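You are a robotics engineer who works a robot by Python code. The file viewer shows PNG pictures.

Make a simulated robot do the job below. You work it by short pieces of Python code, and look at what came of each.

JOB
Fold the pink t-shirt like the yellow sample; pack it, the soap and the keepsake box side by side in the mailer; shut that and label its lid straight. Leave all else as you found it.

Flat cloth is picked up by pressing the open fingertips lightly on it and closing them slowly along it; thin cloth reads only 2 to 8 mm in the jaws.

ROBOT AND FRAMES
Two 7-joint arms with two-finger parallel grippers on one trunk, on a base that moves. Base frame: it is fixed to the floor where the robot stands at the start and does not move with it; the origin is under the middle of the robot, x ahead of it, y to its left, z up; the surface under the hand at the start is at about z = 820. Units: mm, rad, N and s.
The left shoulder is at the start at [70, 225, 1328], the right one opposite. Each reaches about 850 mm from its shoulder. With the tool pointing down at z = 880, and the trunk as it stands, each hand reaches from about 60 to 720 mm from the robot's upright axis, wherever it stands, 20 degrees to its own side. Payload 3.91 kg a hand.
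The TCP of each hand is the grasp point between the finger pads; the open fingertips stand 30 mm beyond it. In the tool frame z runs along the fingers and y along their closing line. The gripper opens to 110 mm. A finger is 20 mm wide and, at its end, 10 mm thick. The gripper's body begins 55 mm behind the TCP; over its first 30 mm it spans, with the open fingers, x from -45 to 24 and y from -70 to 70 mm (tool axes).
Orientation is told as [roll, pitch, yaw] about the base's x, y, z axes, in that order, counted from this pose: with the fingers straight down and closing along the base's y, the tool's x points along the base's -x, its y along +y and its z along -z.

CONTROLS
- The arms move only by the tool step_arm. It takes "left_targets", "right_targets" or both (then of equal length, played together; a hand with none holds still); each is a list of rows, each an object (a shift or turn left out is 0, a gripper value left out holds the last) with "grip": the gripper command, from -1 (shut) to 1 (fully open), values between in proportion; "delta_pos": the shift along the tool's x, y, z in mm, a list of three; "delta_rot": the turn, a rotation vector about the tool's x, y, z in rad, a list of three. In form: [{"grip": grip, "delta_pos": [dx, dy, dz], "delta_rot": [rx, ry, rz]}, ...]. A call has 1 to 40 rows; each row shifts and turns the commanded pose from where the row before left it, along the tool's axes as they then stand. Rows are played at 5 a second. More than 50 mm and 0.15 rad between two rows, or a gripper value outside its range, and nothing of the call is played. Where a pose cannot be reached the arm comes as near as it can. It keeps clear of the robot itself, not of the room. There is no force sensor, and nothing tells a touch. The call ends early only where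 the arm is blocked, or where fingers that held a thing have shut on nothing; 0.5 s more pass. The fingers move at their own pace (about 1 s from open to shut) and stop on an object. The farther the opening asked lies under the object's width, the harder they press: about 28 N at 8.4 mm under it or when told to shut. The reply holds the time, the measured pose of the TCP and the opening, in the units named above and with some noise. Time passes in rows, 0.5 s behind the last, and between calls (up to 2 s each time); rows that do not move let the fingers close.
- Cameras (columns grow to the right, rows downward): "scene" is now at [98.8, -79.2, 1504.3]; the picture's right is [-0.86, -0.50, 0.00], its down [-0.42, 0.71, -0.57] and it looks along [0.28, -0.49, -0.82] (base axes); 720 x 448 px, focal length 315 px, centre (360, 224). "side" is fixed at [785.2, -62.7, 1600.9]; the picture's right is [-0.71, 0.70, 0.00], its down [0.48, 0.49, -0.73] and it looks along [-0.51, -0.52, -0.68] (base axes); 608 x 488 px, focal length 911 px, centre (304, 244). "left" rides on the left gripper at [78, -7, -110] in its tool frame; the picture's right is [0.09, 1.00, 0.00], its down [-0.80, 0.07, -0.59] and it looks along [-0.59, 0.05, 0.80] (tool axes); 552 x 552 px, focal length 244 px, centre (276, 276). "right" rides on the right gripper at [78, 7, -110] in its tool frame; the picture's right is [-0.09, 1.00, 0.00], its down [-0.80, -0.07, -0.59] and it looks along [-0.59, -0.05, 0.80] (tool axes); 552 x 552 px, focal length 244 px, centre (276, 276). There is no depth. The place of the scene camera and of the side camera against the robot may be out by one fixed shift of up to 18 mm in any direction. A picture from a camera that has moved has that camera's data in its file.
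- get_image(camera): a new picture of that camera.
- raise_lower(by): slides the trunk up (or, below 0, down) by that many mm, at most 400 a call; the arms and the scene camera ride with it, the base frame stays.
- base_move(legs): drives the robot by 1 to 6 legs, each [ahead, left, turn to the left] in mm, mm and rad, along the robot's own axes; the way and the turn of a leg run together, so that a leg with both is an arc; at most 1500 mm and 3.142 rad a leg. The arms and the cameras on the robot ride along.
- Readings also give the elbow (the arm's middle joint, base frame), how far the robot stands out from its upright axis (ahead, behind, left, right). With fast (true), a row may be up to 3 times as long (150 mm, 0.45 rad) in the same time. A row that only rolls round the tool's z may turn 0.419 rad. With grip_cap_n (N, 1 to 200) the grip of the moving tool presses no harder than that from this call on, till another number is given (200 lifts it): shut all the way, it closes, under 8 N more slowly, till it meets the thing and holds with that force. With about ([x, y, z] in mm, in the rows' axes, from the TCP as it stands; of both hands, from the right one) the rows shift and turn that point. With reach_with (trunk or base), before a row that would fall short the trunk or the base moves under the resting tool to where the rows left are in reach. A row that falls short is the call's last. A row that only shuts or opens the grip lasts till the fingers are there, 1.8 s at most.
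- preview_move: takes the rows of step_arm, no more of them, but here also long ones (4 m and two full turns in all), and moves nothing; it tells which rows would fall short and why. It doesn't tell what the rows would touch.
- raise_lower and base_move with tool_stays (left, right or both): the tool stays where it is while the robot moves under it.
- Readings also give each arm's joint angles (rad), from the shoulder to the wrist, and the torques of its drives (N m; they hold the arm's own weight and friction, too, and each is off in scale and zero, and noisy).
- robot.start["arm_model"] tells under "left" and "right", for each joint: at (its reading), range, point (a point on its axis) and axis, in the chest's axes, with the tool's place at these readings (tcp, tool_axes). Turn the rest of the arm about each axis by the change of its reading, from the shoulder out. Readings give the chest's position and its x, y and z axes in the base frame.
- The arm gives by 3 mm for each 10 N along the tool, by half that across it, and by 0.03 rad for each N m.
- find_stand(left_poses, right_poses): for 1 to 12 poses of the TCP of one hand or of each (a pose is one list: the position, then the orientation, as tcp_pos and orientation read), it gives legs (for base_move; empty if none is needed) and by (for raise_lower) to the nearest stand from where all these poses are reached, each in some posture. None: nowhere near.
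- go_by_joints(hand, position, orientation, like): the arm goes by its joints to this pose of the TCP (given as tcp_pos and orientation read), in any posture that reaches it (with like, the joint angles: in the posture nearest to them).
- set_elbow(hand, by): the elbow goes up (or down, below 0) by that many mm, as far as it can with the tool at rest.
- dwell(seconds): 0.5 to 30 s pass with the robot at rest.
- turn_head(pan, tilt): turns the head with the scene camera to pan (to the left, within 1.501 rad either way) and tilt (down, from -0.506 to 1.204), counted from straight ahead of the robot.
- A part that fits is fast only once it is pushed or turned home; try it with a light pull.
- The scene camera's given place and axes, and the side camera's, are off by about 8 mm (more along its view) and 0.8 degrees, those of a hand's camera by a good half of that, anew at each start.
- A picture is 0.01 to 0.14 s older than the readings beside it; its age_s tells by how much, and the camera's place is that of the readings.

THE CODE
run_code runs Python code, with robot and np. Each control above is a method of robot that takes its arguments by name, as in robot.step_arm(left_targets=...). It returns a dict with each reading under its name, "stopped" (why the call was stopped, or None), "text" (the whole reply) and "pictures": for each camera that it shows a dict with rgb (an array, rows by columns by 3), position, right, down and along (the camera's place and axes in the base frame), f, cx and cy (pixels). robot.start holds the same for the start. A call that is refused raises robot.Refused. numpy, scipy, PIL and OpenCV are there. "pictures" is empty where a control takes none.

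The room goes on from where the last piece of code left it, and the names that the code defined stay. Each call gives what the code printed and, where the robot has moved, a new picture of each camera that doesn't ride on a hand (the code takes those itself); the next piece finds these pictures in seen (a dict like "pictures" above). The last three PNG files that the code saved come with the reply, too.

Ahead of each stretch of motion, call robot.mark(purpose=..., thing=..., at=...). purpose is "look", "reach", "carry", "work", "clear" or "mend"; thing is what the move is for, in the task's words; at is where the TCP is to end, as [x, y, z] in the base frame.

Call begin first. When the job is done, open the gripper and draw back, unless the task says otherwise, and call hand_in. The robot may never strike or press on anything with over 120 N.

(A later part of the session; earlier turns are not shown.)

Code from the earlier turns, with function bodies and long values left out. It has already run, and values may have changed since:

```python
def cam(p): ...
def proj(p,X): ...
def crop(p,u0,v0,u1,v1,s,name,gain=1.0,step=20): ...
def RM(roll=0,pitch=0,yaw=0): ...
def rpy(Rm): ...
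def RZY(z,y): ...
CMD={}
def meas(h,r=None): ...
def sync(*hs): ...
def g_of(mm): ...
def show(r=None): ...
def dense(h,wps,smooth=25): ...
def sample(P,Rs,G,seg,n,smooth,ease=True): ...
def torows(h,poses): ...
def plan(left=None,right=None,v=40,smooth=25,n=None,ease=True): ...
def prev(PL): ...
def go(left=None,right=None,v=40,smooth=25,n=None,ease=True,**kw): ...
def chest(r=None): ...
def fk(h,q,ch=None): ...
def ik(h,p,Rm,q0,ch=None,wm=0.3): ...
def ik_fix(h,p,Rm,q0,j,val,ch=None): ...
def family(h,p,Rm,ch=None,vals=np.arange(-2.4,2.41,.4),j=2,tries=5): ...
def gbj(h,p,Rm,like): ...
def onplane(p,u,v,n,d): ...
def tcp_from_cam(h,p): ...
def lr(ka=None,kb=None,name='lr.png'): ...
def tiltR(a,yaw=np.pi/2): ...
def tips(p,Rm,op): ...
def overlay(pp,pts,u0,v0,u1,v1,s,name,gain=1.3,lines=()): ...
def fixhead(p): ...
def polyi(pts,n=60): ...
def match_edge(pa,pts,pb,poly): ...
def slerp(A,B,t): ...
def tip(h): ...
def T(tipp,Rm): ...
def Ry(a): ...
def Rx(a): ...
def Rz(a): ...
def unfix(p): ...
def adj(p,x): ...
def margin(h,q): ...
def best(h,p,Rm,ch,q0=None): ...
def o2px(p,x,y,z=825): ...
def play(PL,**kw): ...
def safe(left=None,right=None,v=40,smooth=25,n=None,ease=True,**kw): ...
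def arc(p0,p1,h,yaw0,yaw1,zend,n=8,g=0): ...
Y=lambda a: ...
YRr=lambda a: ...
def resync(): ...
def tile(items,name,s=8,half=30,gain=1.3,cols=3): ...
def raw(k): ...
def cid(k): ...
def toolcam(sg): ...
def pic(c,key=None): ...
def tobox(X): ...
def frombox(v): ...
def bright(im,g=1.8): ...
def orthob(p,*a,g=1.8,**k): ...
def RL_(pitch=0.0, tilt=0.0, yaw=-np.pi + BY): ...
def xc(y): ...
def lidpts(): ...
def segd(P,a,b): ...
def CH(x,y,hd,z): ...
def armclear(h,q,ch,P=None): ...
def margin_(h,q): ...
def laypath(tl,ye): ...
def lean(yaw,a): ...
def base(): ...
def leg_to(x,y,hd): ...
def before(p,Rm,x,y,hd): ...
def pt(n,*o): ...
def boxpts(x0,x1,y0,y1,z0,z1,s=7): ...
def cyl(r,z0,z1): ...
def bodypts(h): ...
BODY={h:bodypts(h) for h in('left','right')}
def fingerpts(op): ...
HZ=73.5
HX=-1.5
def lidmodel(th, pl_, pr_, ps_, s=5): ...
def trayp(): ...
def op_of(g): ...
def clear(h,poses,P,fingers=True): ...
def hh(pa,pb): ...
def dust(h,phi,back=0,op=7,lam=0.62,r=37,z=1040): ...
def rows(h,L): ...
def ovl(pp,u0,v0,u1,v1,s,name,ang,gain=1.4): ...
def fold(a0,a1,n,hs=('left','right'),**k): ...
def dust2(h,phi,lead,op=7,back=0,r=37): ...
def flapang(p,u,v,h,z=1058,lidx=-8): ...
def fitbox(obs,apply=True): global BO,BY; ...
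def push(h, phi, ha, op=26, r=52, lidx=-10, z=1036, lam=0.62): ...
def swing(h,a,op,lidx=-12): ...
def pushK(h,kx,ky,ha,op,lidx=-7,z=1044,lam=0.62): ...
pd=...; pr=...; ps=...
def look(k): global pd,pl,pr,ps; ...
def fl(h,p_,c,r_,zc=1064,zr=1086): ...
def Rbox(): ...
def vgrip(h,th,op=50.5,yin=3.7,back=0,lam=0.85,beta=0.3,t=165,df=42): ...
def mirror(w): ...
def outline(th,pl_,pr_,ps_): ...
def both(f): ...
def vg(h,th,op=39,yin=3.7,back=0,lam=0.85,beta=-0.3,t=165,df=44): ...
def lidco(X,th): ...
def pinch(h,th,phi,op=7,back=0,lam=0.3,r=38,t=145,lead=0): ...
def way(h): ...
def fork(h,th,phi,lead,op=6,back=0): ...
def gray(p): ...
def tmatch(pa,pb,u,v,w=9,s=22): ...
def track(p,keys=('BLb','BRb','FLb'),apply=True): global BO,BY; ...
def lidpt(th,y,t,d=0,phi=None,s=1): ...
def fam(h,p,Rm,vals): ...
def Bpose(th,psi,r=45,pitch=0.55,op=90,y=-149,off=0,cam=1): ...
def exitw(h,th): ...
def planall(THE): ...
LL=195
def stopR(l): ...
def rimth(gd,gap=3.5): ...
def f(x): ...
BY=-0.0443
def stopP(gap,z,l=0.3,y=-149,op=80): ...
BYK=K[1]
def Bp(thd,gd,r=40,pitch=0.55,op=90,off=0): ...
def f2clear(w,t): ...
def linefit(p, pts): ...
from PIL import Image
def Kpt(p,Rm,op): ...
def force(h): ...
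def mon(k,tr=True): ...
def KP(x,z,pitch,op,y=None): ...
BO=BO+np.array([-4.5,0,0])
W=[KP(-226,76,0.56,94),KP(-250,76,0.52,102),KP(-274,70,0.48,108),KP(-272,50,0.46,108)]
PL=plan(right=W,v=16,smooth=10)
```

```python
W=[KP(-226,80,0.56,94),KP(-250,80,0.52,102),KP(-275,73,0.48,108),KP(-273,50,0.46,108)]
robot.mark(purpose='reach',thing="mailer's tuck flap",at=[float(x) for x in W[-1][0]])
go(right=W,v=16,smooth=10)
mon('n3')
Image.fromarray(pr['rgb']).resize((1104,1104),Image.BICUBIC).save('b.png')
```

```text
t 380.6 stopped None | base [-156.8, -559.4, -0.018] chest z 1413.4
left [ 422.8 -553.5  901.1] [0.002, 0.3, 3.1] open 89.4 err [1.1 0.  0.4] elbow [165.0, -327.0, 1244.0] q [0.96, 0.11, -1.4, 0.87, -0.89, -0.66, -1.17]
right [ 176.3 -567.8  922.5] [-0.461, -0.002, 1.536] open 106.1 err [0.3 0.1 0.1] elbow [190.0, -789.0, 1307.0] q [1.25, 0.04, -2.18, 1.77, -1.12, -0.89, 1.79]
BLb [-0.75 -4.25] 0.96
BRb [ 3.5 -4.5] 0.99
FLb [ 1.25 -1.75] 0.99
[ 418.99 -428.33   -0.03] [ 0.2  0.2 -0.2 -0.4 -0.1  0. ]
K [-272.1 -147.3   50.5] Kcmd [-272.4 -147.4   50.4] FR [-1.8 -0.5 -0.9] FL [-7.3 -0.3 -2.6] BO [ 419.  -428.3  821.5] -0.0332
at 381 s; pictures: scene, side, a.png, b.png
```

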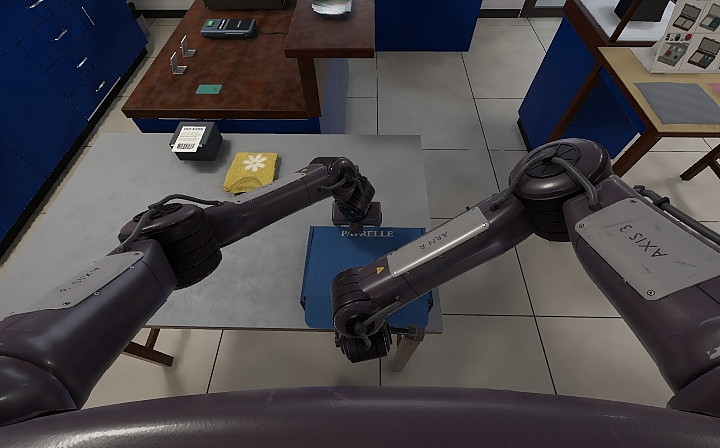

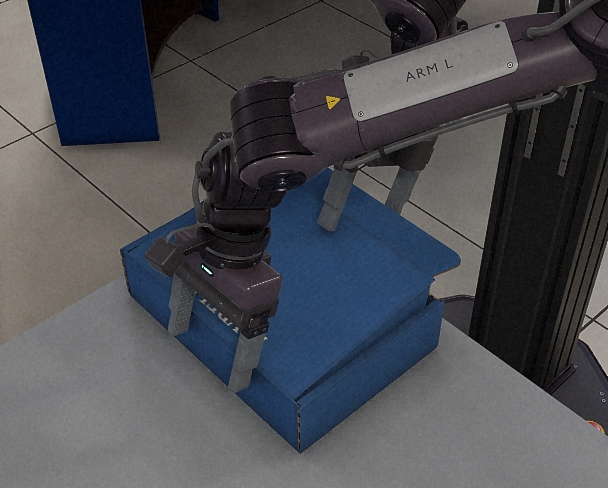

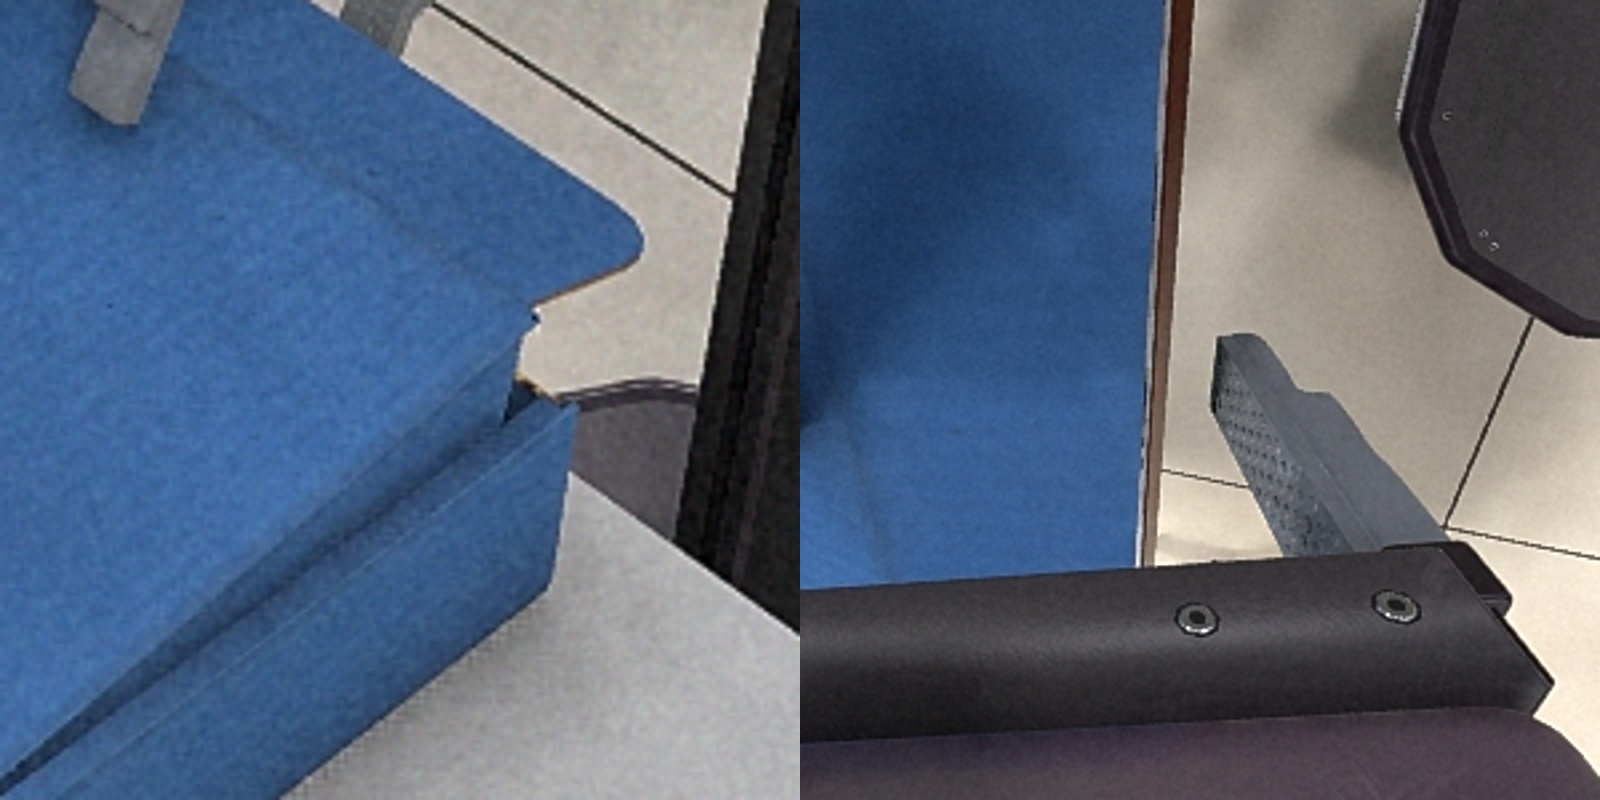

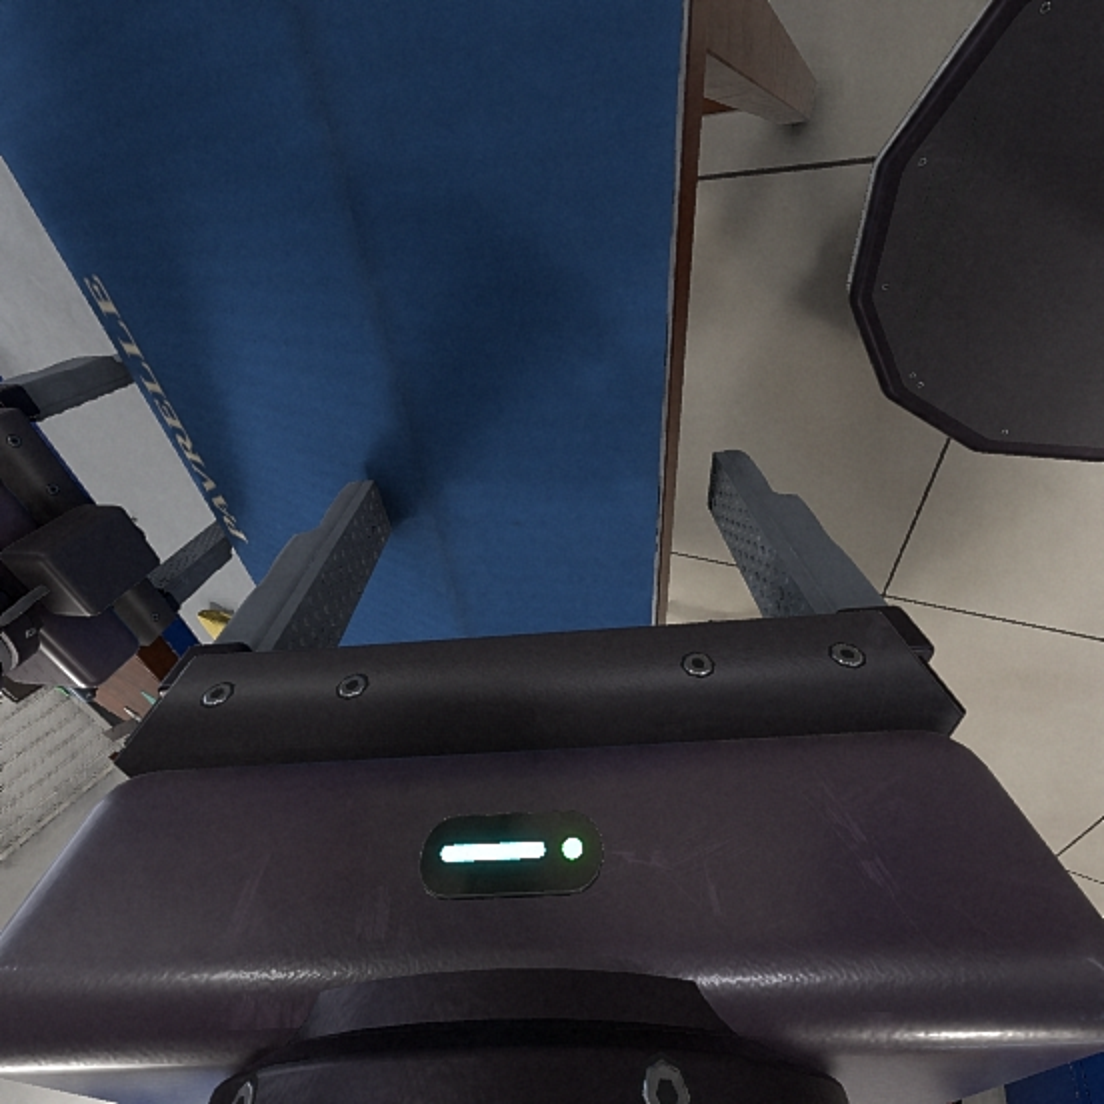

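```python
def ray2(p,u,v):
    o,r,d,al,f,cx,cy=cam(p); w=al+r*(u-cx)/f+d*(v-cy)/f
    return tobox(o),Rz(-BY)@w
def plane2(p,uv1,uv2):
    # line parallel to box y seen through two pixels -> ray in (x,z)
    out=[]
    for uv in (uv1,uv2):
        o,w=ray2(p,*uv); d=w[[0,2]]/np.linalg.norm(w[[0,2]]); out.append(d)
    d=np.mean(out,0); return o[[0,2]],d/np.linalg.norm(d),np.degrees(np.arccos(np.clip(out[0]@out[1],-1,1)))
def x2(a,b):
    t=np.linalg.solve(np.c_[a[1],-b[1]],b[0]-a[0]); return a[0]+t[0]*a[1]
tipR=plane2(pr,(684/2,20/2),(657/2,600/2)); crR=plane2(pr,(300/2,50/2),(455/2,600/2))
tipS=plane2(pd,(300+400/4,200+62/4),(300+600/4,200+195/4)); crS=plane2(pd,(300+180/4,200+68/4),(300+500/4,200+295/4))
print(tipR,crR,tipS,crS,sep='\n')
tp=x2(tipR,tipS); cr=x2(crR,crS); print('tip',tp,'crease',cr,np.linalg.norm(tp-cr),np.linalg.norm(cr-[HX,HZ]))
print('theta',np.degrees(np.arctan2(cr[1]-HZ,HX-cr[0])),'gamma',np.degrees(np.arctan2(cr[1]-tp[1],cr[0]-tp[0])))
p,Rm=meas('right'); sg=-np.sign((Rbox().T@Rm)[0,1]); print('rear tip',tobox(p+Rm@[0,-sg*106.1/2,30]))
```

```text
(array([-294.15,  194.79]), array([ 0.25, -0.97]), np.float64(0.03494229102888734))
(array([-294.15,  194.79]), array([ 0.71, -0.7 ]), np.float64(0.06284015918849531))
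(array([348.72, 773.24]), array([-0.66, -0.75]), np.float64(0.0011410782999425435))
(array([348.72, 773.24]), array([-0.63, -0.78]), np.float64(0.05939266923789906))
tip [-264.13   79.95] crease [-198.64  100.44] 68.61445768701485 198.97635300181753
theta 7.782107791558505 gamma 17.37419726155456
rear tip [-177.07 -147.54   97.73]
at 381 s; pictures: none, as the robot has not moved
```

```python
W=[KP(-274,102,0.42,106)]
robot.mark(purpose='reach',thing="mailer's tuck flap",at=[float(x) for x in W[-1][0]])
go(right=W,v=16,smooth=10)
mon('n4')
Image.fromarray(pr['rgb']).resize((1104,1104),Image.BICUBIC).save('b.png')
```

```text
t 382.7 stopped None | base [-156.7, -559.4, -0.018] chest z 1414.7
left [ 422.9 -553.4  900.9] [0.0, 0.302, 3.1] open 89.4 err [1.2 0.1 0.2] elbow [165.0, -328.0, 1245.0] q [0.96, 0.11, -1.4, 0.87, -0.88, -0.65, -1.17]
right [ 176.5 -568.5  971.8] [-0.415, -0.002, 1.536] open 106.1 err [ 0.2  0.7 -0.7] elbow [198.0, -800.0, 1332.0] q [1.32, 0.08, -2.07, 1.89, -1.28, -0.8, 1.88]
BLb [-0.75 -4.  ] 0.97
BRb [ 3.75 -4.5 ] 0.99
FLb [ 1.  -1.5] 0.99
[ 419.23 -428.25   -0.03] [ 0.1  0.2 -0.4 -0.3  0.2  0. ]
K [-274.3 -148.3  101.5] Kcmd [-274.1 -149.1  102. ] FR [ 0.1 -4.4  2.6] FL [-7.7 -1.  -2. ] BO [ 419.2 -428.3  821.5] -0.0341
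at 383 s; pictures: scene, side, a.png, b.png
```

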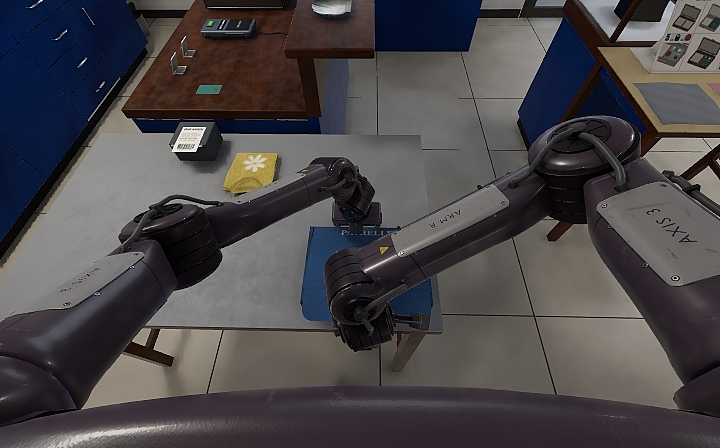

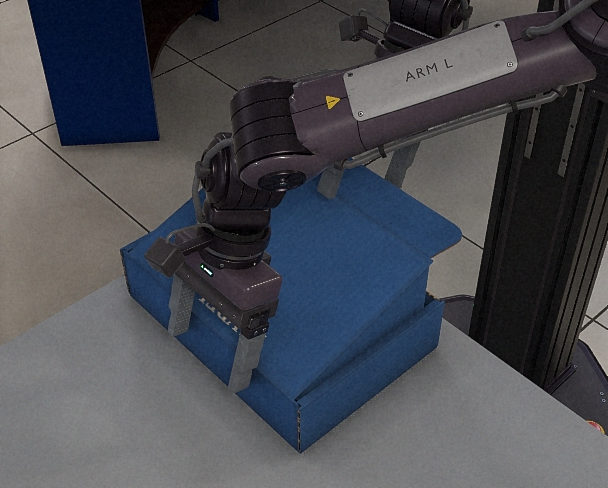

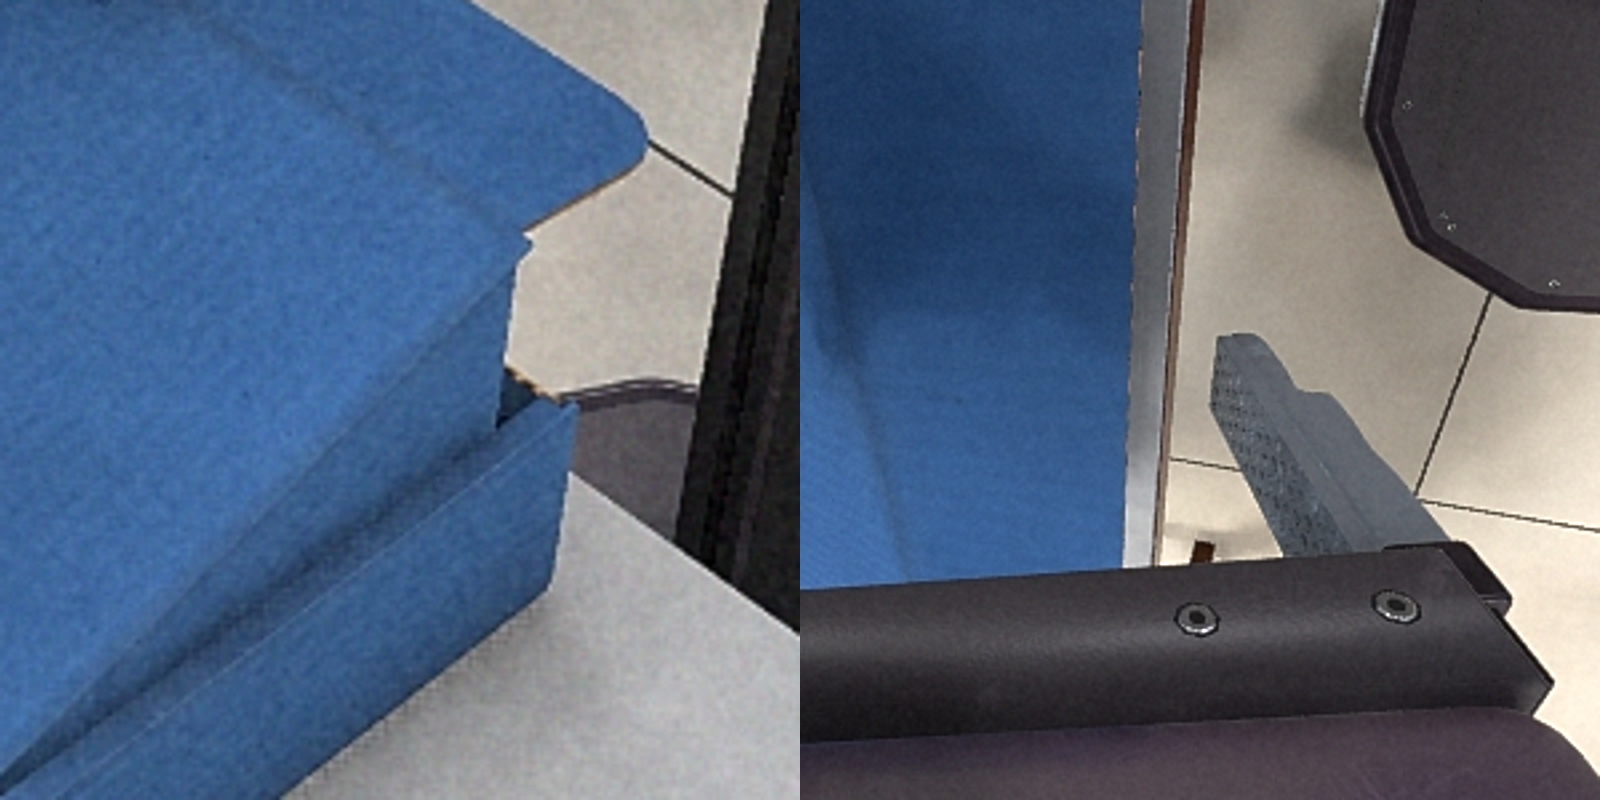

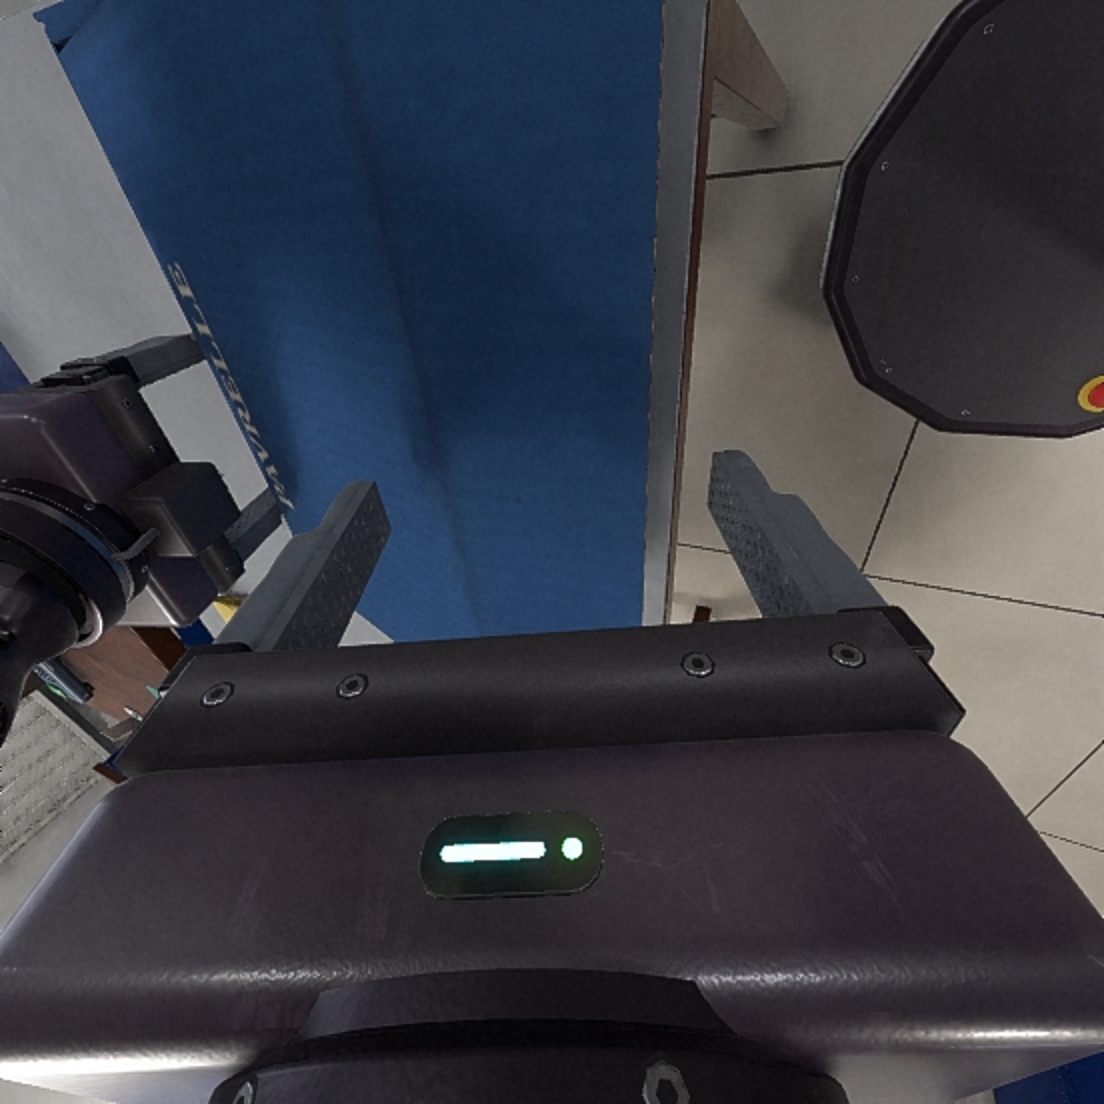

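```python
tipR=plane2(pr,(664/2,20/2),(644/2,600/2)); crR=plane2(pr,(360/2,130/2),(480/2,600/2))
tipS=plane2(pd,(300+457/4,200+0/4),(300+610/4,200+100/4)); crS=plane2(pd,(300+210/4,200+15/4),(300+500/4,200+222/4))
print(tipR,crR,tipS,crS,sep='\n')
tp=x2(tipR,tipS); cr=x2(crR,crS); print('tip',tp,'crease',cr,np.linalg.norm(tp-cr),np.linalg.norm(cr-[HX,HZ]))
print('theta',np.degrees(np.arctan2(cr[1]-HZ,HX-cr[0])),'gamma',np.degrees(np.arctan2(cr[1]-tp[1],cr[0]-tp[0])))
# check of the hand camera against its own finger edges
p,Rm=meas('right')
for sg in (1,-1):
    for xx in (10,-10): print(sg,xx,np.round(2*np.array(proj(pr,p+Rm@[xx,sg*106.1/2,30]))))
```

```text
(array([-289.62,  246.27]), array([ 0.24, -0.97]), np.float64(0.31360340867880004))
(array([-289.62,  246.27]), array([ 0.64, -0.77]), np.float64(0.5716995157791793))
(array([348.14, 773.24]), array([-0.68, -0.73]), np.float64(0.01648305733228834))
(array([348.14, 773.24]), array([-0.65, -0.76]), np.float64(0.1307106344390084))
tip [-258.67  120.52] crease [-194.43  130.76] 65.05790905346494 201.24459617218608
theta 16.53052249895646 gamma 9.056991554188002
1 10 [715. 452.]
1 -10 [708. 508.]
-1 10 [377. 480.]
-1 -10 [395. 532.]
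at 383 s; pictures: none, as the robot has not moved
```

```python
def ony(p,u,v,y):
    o,w=ray2(p,u,v); return o+w*(y-o[1])/w[1]
print('lid corner',ony(pd,300+531/4-0.375,200+243/4-0.375,-12.7))
print('front top corner',ony(pd,300+577/4-0.375,200+404/4-0.375,0))
print('flap edge',ony(pd,300+620/4-0.375,200+177/4-0.375,-19),ony(pd,300+530/4-0.375,200+228/4-0.375,-19))
L=[]
def sil(th,g):
    th=np.radians(th); g=np.radians(g); C=np.array([HX-LL*np.cos(th),HZ+LL*np.sin(th)]); Tp=C-67*np.array([np.cos(g),np.sin(g)])
    f=lambda q,y: frombox((q[0],y,q[1]))
    return [[f((HX,HZ),-12.7),f(C,-12.7),f(C,-285.8),f((HX,HZ),-285.8),f((HX,HZ),-12.7)],[f(C,-19),f(Tp,-19),f(Tp,-279.5),f(C,-279.5)],
      [f((0,74),0),f((-200,74),0),f((-200,74),-298.5),f((0,74),-298.5),f((0,74),0)],[f((0,0),0),f((-200,0),0),f((-200,0),-298.5)],[f((-200,0),0),f((-200,74),0)],[f((0,0),0),f((0,74),0)]]
def ov2(pp,u0,v0,u1,v1,s,name,th,g,gain=1.5):
    L=[]
    for l in sil(th,g):
        for a,b in zip(l[:-1],l[1:]):
            o,r,d,al,f,cx,cy=cam(pp); pts=[x for x in np.linspace(a,b,12) if (x-o)@al>15]
            if len(pts)>1: L.append(pts)
    return overlay(pp,[],u0,v0,u1,v1,s,name,gain,L)
ov2(pd,260,150,500,470,4,'a.png',16.3,9)
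ov2(pr,0,0,450,330,3,'b.png',16.3,9)
ov2(ps,280,200,460,350,6,'c.png',16.3,9)
```

```text
lid corner [-192.72  -12.7   131.51]
front top corner [-205.24    0.     73.17]
flap edge [-236.12  -19.    122.23] [-200.1   -19.    127.41]
at 383 s; pictures: a.png, b.png, c.png
```

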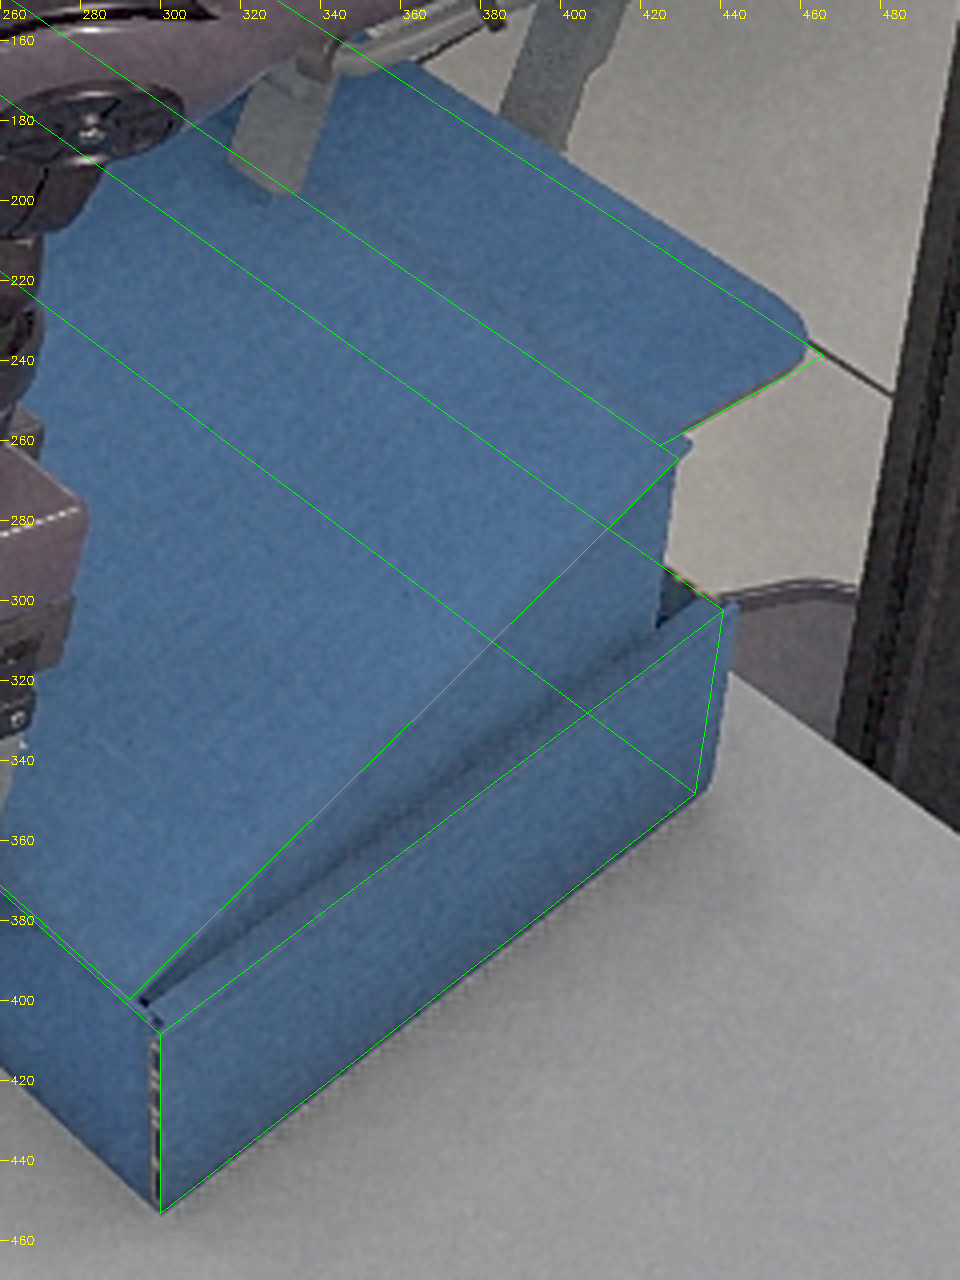

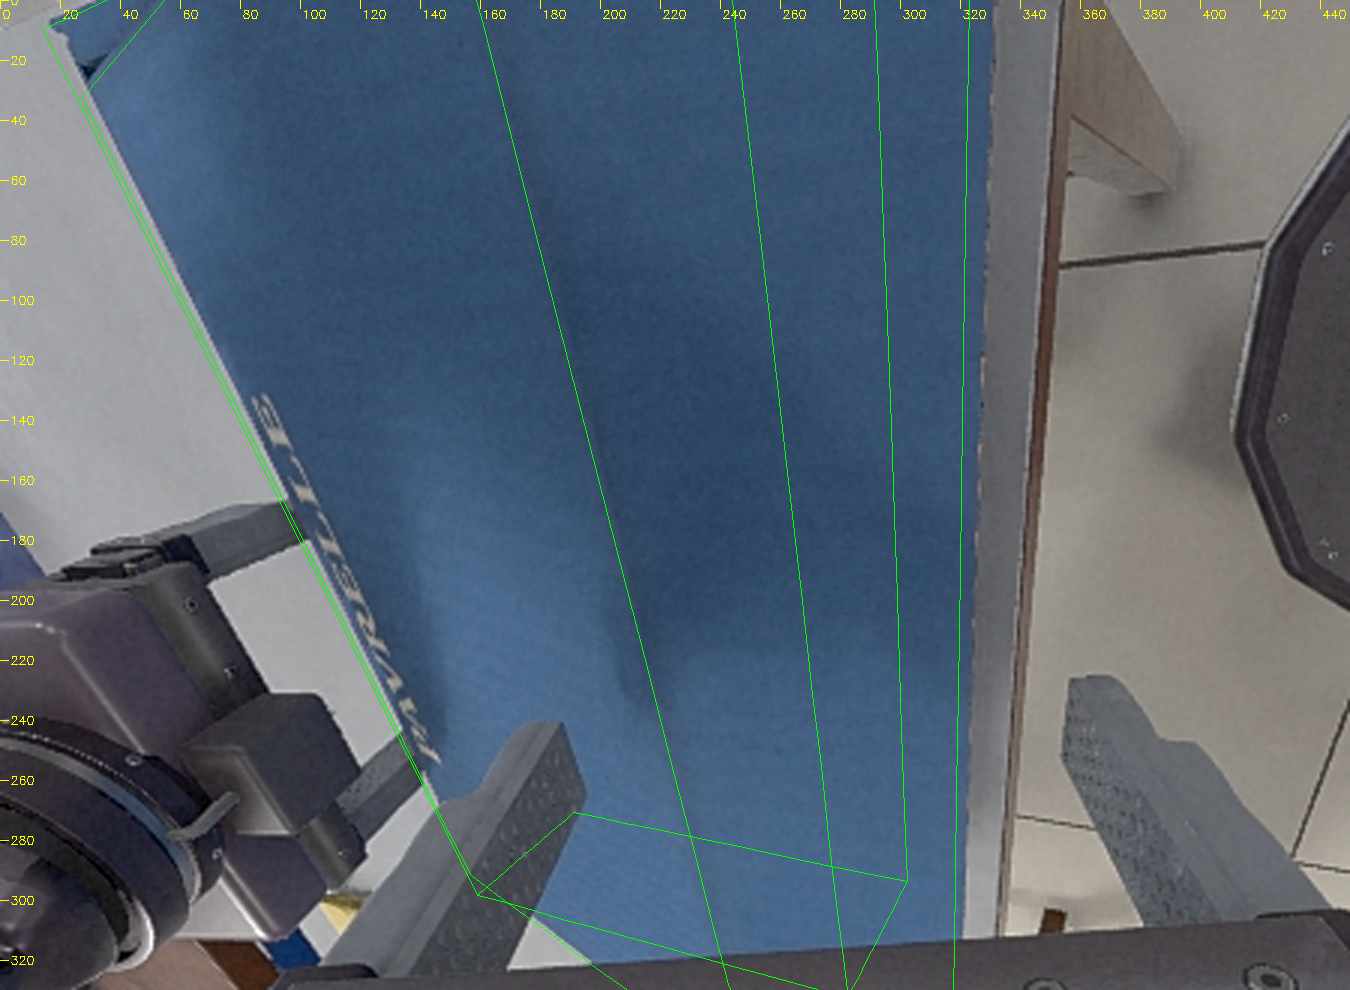

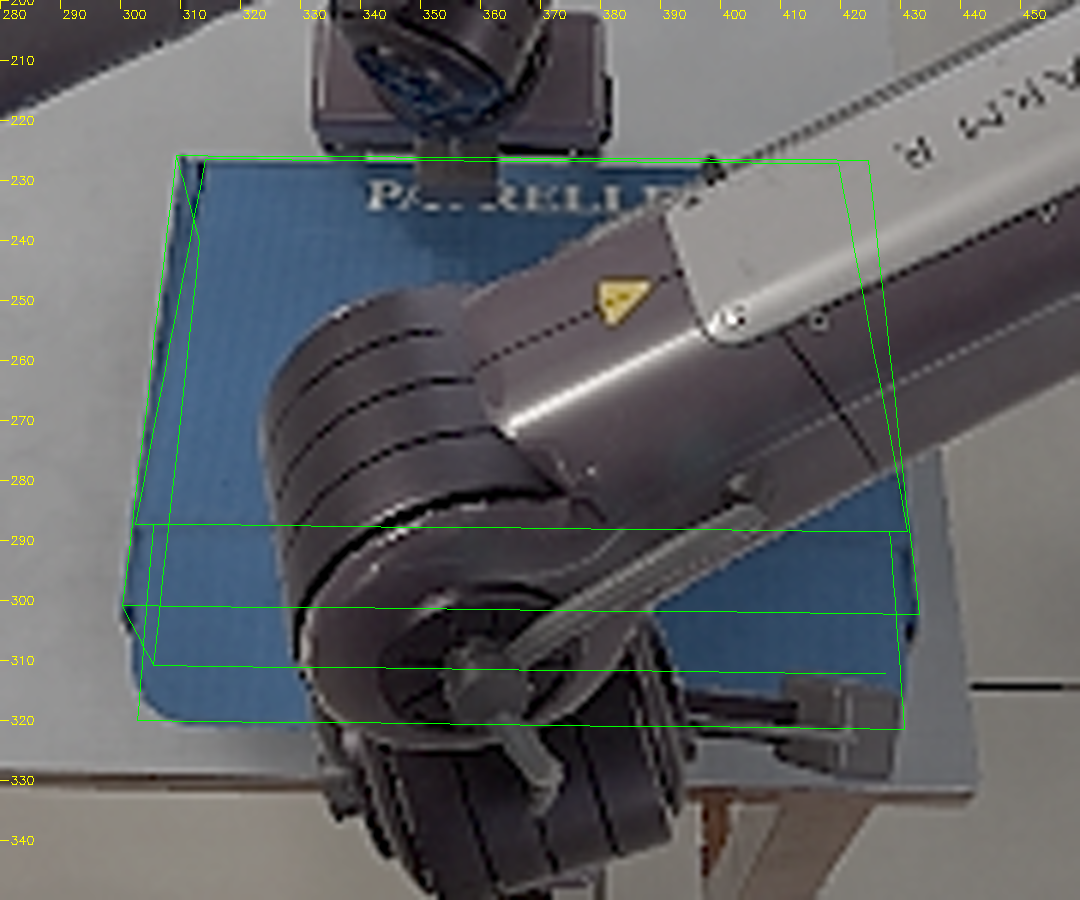

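```python
LL=199.; FLP=66.
def mat(thd,gd,r,off=0):
    th=np.radians(thd); g=np.radians(gd)
    return np.array([HX-LL*np.cos(th)-r*np.cos(g)-(1.3+off)*np.sin(g),HZ+LL*np.sin(th)-r*np.sin(g)+(1.3+off)*np.cos(g)])
print(mat(16.5,9,0),mat(16.5,9,66))
OP=100
W=[KP(-272,130,0.30,OP),KP(-250,134,0.2,OP),KP(*mat(16.5,9,49,3),0.17,OP)]
seq=[(16.5,18,.2,0),(16.5,28,.27,-.5),(16.7,38,.34,-1),(17.3,48,.40,-1.5),(19,57,.44,-2),(21,64,.46,-2.5)]
W2=[KP(*mat(t,g,49,o),p,OP) for t,g,p,o in seq]
PL=plan(right=W+W2,v=12,smooth=8)
print(len(PL['right']))
print(hh([CMD['left']]*len(PL['right']),PL['right']))
for p,Rm,g in PL['right']: print(np.round(Kpt(p,Rm,op_of(g)),1),round(op_of(g)))
r=prev(PL)
print(BODY['right'].min(0),BODY['right'].max(0))
```

```text
[-192.51  131.3 ] [-257.7   120.98]
18
[93, 89, 83, 78, 69, 58, 46, 36, 35, 39, 43, 46, 48, 49, 49, 46, 42, 39]
[-273.9 -149.1  104.8] 105
[-273.5 -149.   110.8] 104
[-272.9 -148.9  118.8] 102
[-272.  -148.8  126.5] 101
[-267.5 -148.8  130.7] 100
[-260.1 -148.8  132.1] 100
[-252.5 -148.8  133. ] 100
[-245.2 -148.8  129.5] 100
[-240.3 -148.8  120.7] 100
[-238.3 -148.8  113.5] 100
[-236.6 -148.8  109.4] 100
[-234.5 -148.8  105.7] 100
[-232.  -148.8  102.3] 100
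[-228.8 -148.8   99.3] 100
[-224.6 -148.8   97. ] 100
[-218.3 -148.8   96.8] 100
[-211.6 -148.8   98.6] 100
[-207.7 -148.8  100.2] 100
18 rows: every row is in reach
[ -54.64  -70.   -245.  ] [104.  70. -55.]
at 383 s; pictures: scene, side
```

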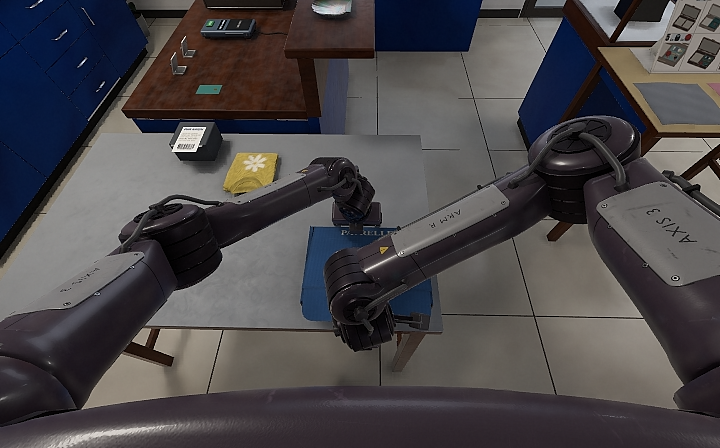

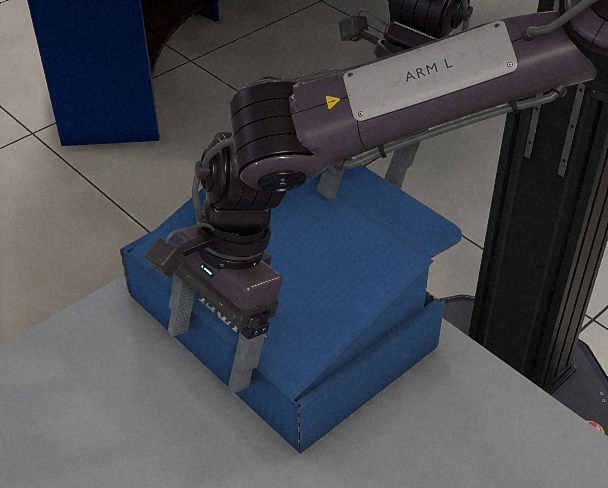

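```python
OP=86
W=[KP(-271,131,0.32,94),KP(-250,134,0.23,OP),KP(*mat(16.5,9,49,3),0.2,OP)]
seq=[(16.5,18,.25,0),(16.5,28,.33,-.5),(16.7,38,.40,-1.5),(17.3,48,.45,-2.5),(19,57,.48,-3.5)]
W2=[KP(*mat(t,g,49,o),p,OP) for t,g,p,o in seq]
PL=plan(right=W+W2,v=11,smooth=8)
print(len(PL['right']),hh([CMD['left']]*len(PL['right']),PL['right']))
robot.mark(purpose='work',thing="mailer's tuck flap",at=[float(x) for x in W2[-1][0]])
play(PL); show()
mon('n5')
ov2(pd,260,150,500,470,4,'b.png',19,57)
ov2(pr,100,0,450,330,3,'c.png',19,57)
```

```text
18 [93, 89, 85, 79, 71, 62, 52, 46, 46, 50, 54, 57, 59, 60, 61, 60, 57, 55]
t 386.6 stopped None | base [-156.7, -559.4, -0.018] chest z 1413.7
left [ 423.2 -553.3  901.1] [0.002, 0.302, 3.101] open 89.4 err [1.5 0.2 0.4] elbow [165.0, -327.0, 1244.0] q [0.96, 0.11, -1.4, 0.87, -0.89, -0.66, -1.17]
right [ 224.3 -569.9  963.4] [-0.475, -0.002, 1.538] open 86.4 err [ 0.3  0.6 -0.6] elbow [201.0, -805.0, 1344.0] q [1.37, 0.1, -2.12, 1.8, -1.13, -0.79, 1.73]
BLb [-0.75 -3.75] 0.97
BRb [ 3.  -4.5] 0.99
FLb [ 0.75 -1.5 ] 0.99
[ 419.44 -428.25   -0.03] [-0.   0.  -0.1 -0.   0.1 -0. ]
K [-215.1 -147.8   95.5] Kcmd [-215.1 -148.5   95.9] FR [-0.6 -3.9  1.9] FL [-9.8 -1.7 -3. ] BO [ 419.4 -428.2  821.5] -0.0325
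at 387 s; pictures: scene, side, a.png, b.png, c.png
```

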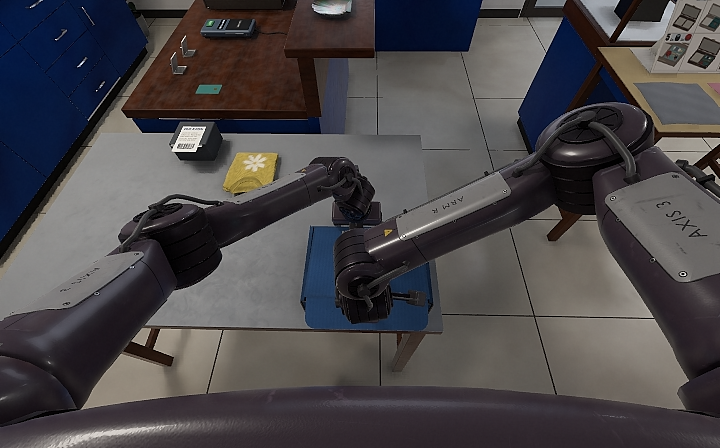

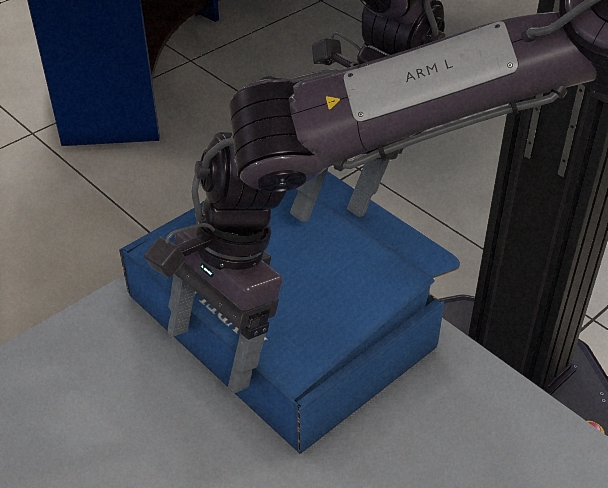

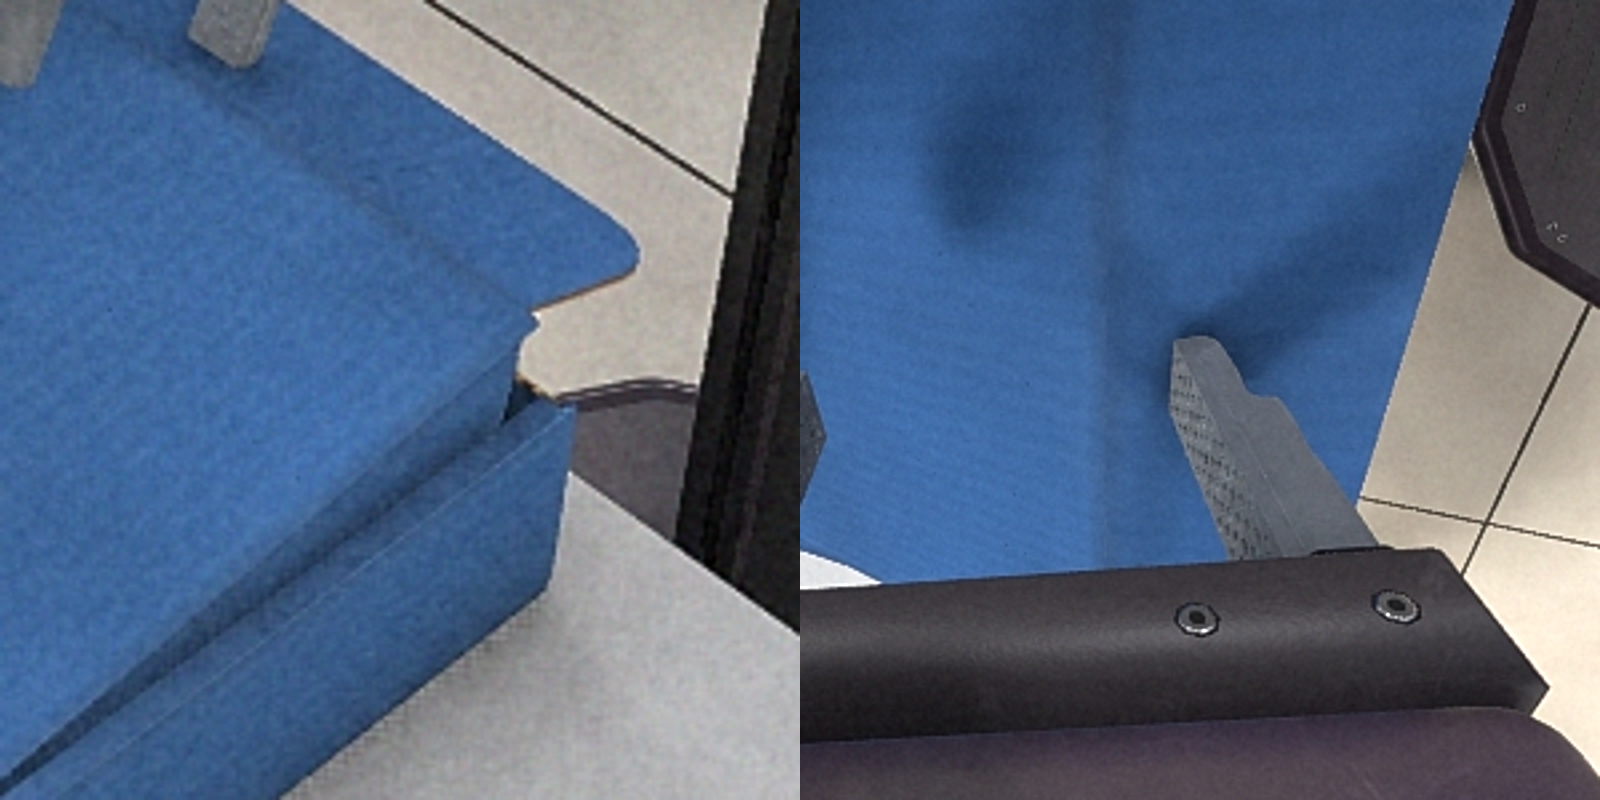

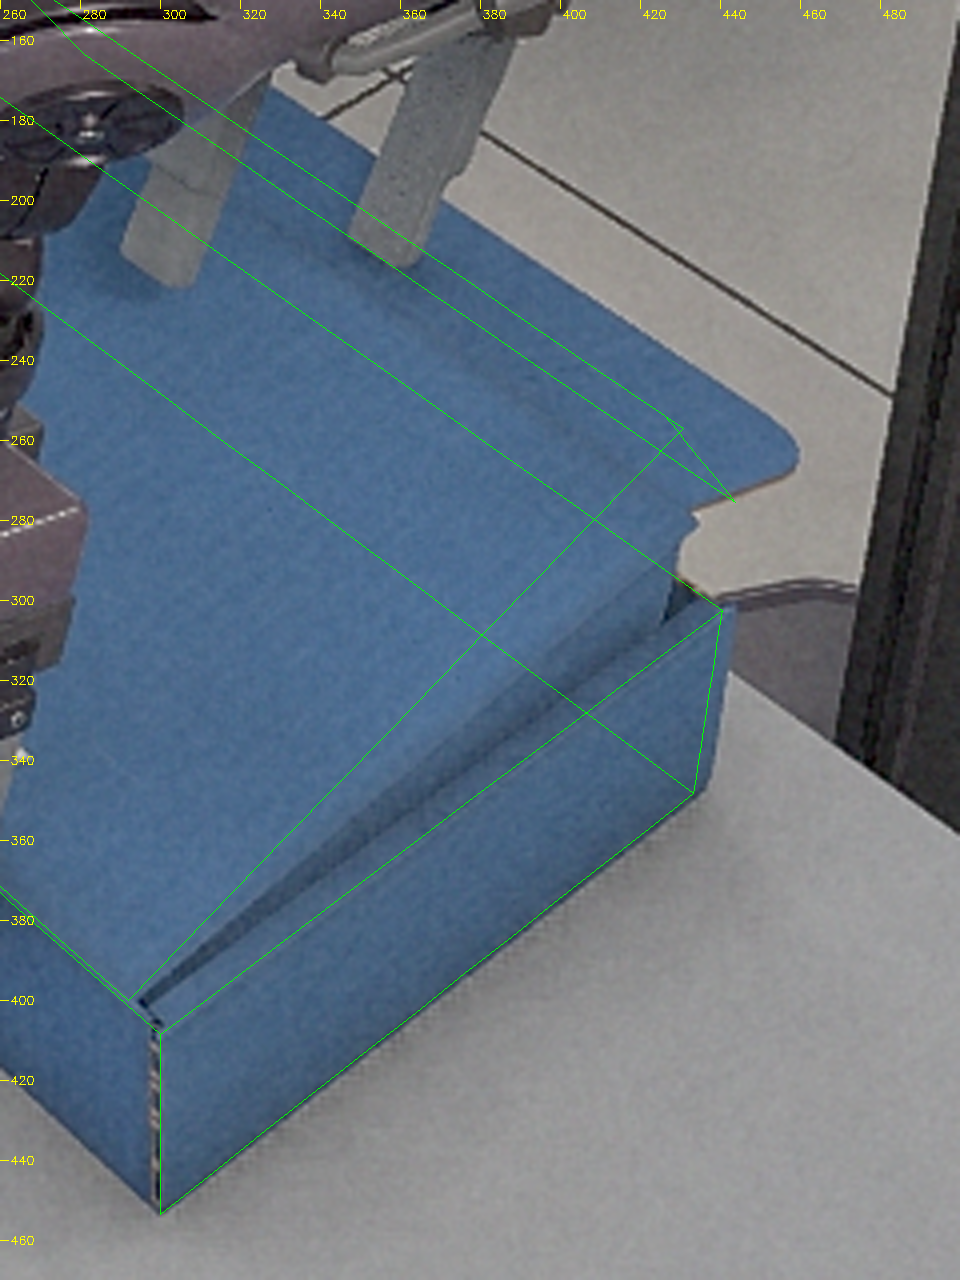

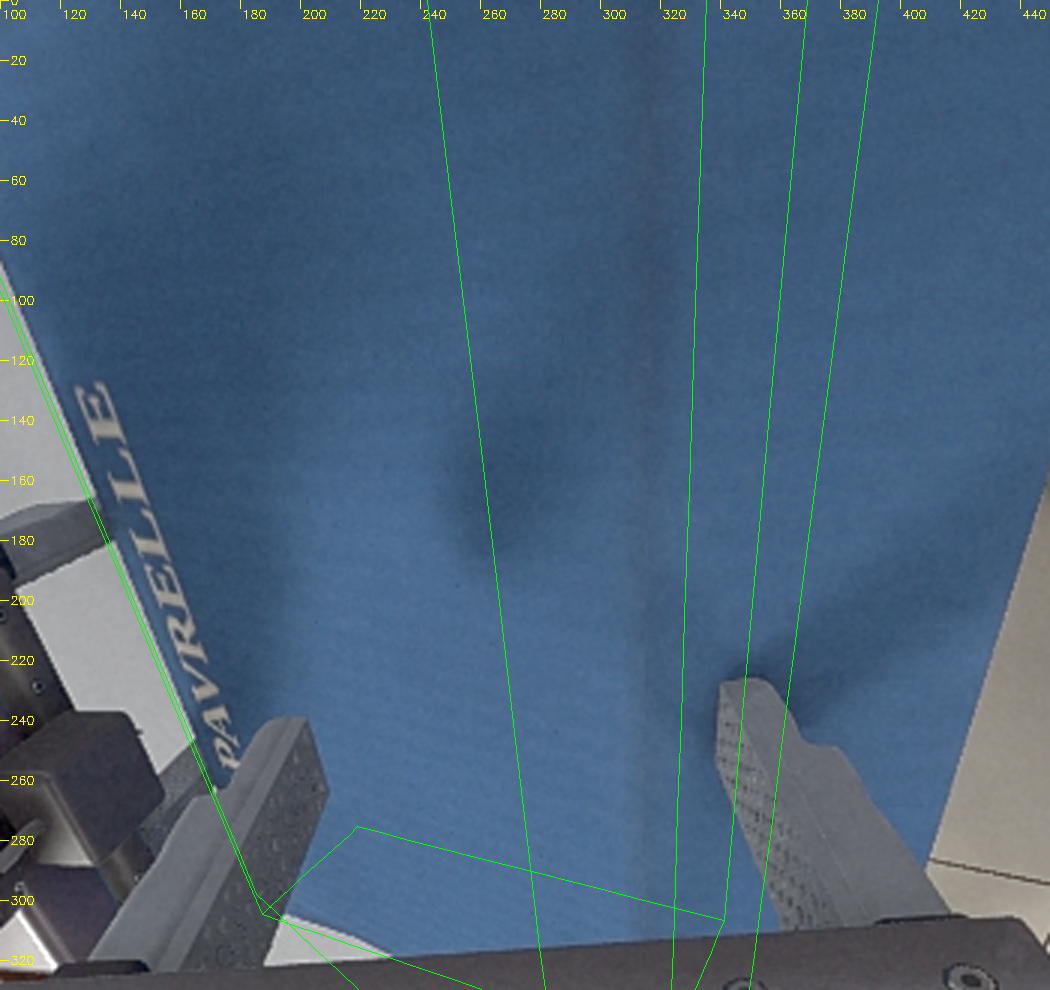

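```python
OP=96
W=[KP(-232,128,0.42,90),KP(-252,135,0.35,OP),KP(-270,131,0.29,OP),KP(-266,111,0.25,OP)]
PL=plan(right=W,v=20,smooth=10)
print(len(PL['right']),hh([CMD['left']]*len(PL['right']),PL['right']))
for p,Rm,g in PL['right']: print(np.round(Kpt(p,Rm,op_of(g)),1),round(op_of(g)))
robot.mark(purpose='mend',thing="mailer's tuck flap",at=[float(x) for x in W[-1][0]])
play(PL); show()
mon('n6')
Image.fromarray(pr['rgb']).resize((1104,1104),Image.BICUBIC).save('b.png')
```

```text
6 [55, 55, 59, 70, 73, 71]
[-220.  -148.6  105.4] 87
[-230.4 -148.8  123.6] 90
[-245.7 -148.8  132.6] 94
[-263.  -148.8  132.3] 96
[-267.8 -148.8  119.9] 96
[-266.  -148.8  111. ] 96
t 388.4 stopped None | base [-156.8, -559.4, -0.018] chest z 1413.7
left [ 422.9 -553.5  900.8] [0.0, 0.302, 3.1] open 89.8 err [1.2 0.  0.1] elbow [165.0, -327.0, 1244.0] q [0.96, 0.11, -1.4, 0.87, -0.89, -0.66, -1.17]
right [ 189.  -569.2  973.3] [-0.248, 0.0, 1.538] open 96.9 err [ 1.2  0.4 -0.1] elbow [199.0, -823.0, 1342.0] q [1.36, 0.16, -2.01, 1.85, -1.2, -0.58, 1.7]
BLb [-0.5  -4.25] 0.97
BRb [ 3.5 -4.5] 0.99
FLb [ 1.25 -2.  ] 0.99
[ 418.75 -428.25   -0.03] [ 0.2  0.1 -0.2 -0.3 -0.   0.1]
K [-264.7 -148.2  110.8] Kcmd [-265.8 -148.7  110.9] FR [-7.5 -2.9 -0.4] FL [-7.6 -0.4 -1.6] BO [ 418.8 -428.3  821.5] -0.0321
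at 388 s; pictures: scene, side, a.png, b.png
```

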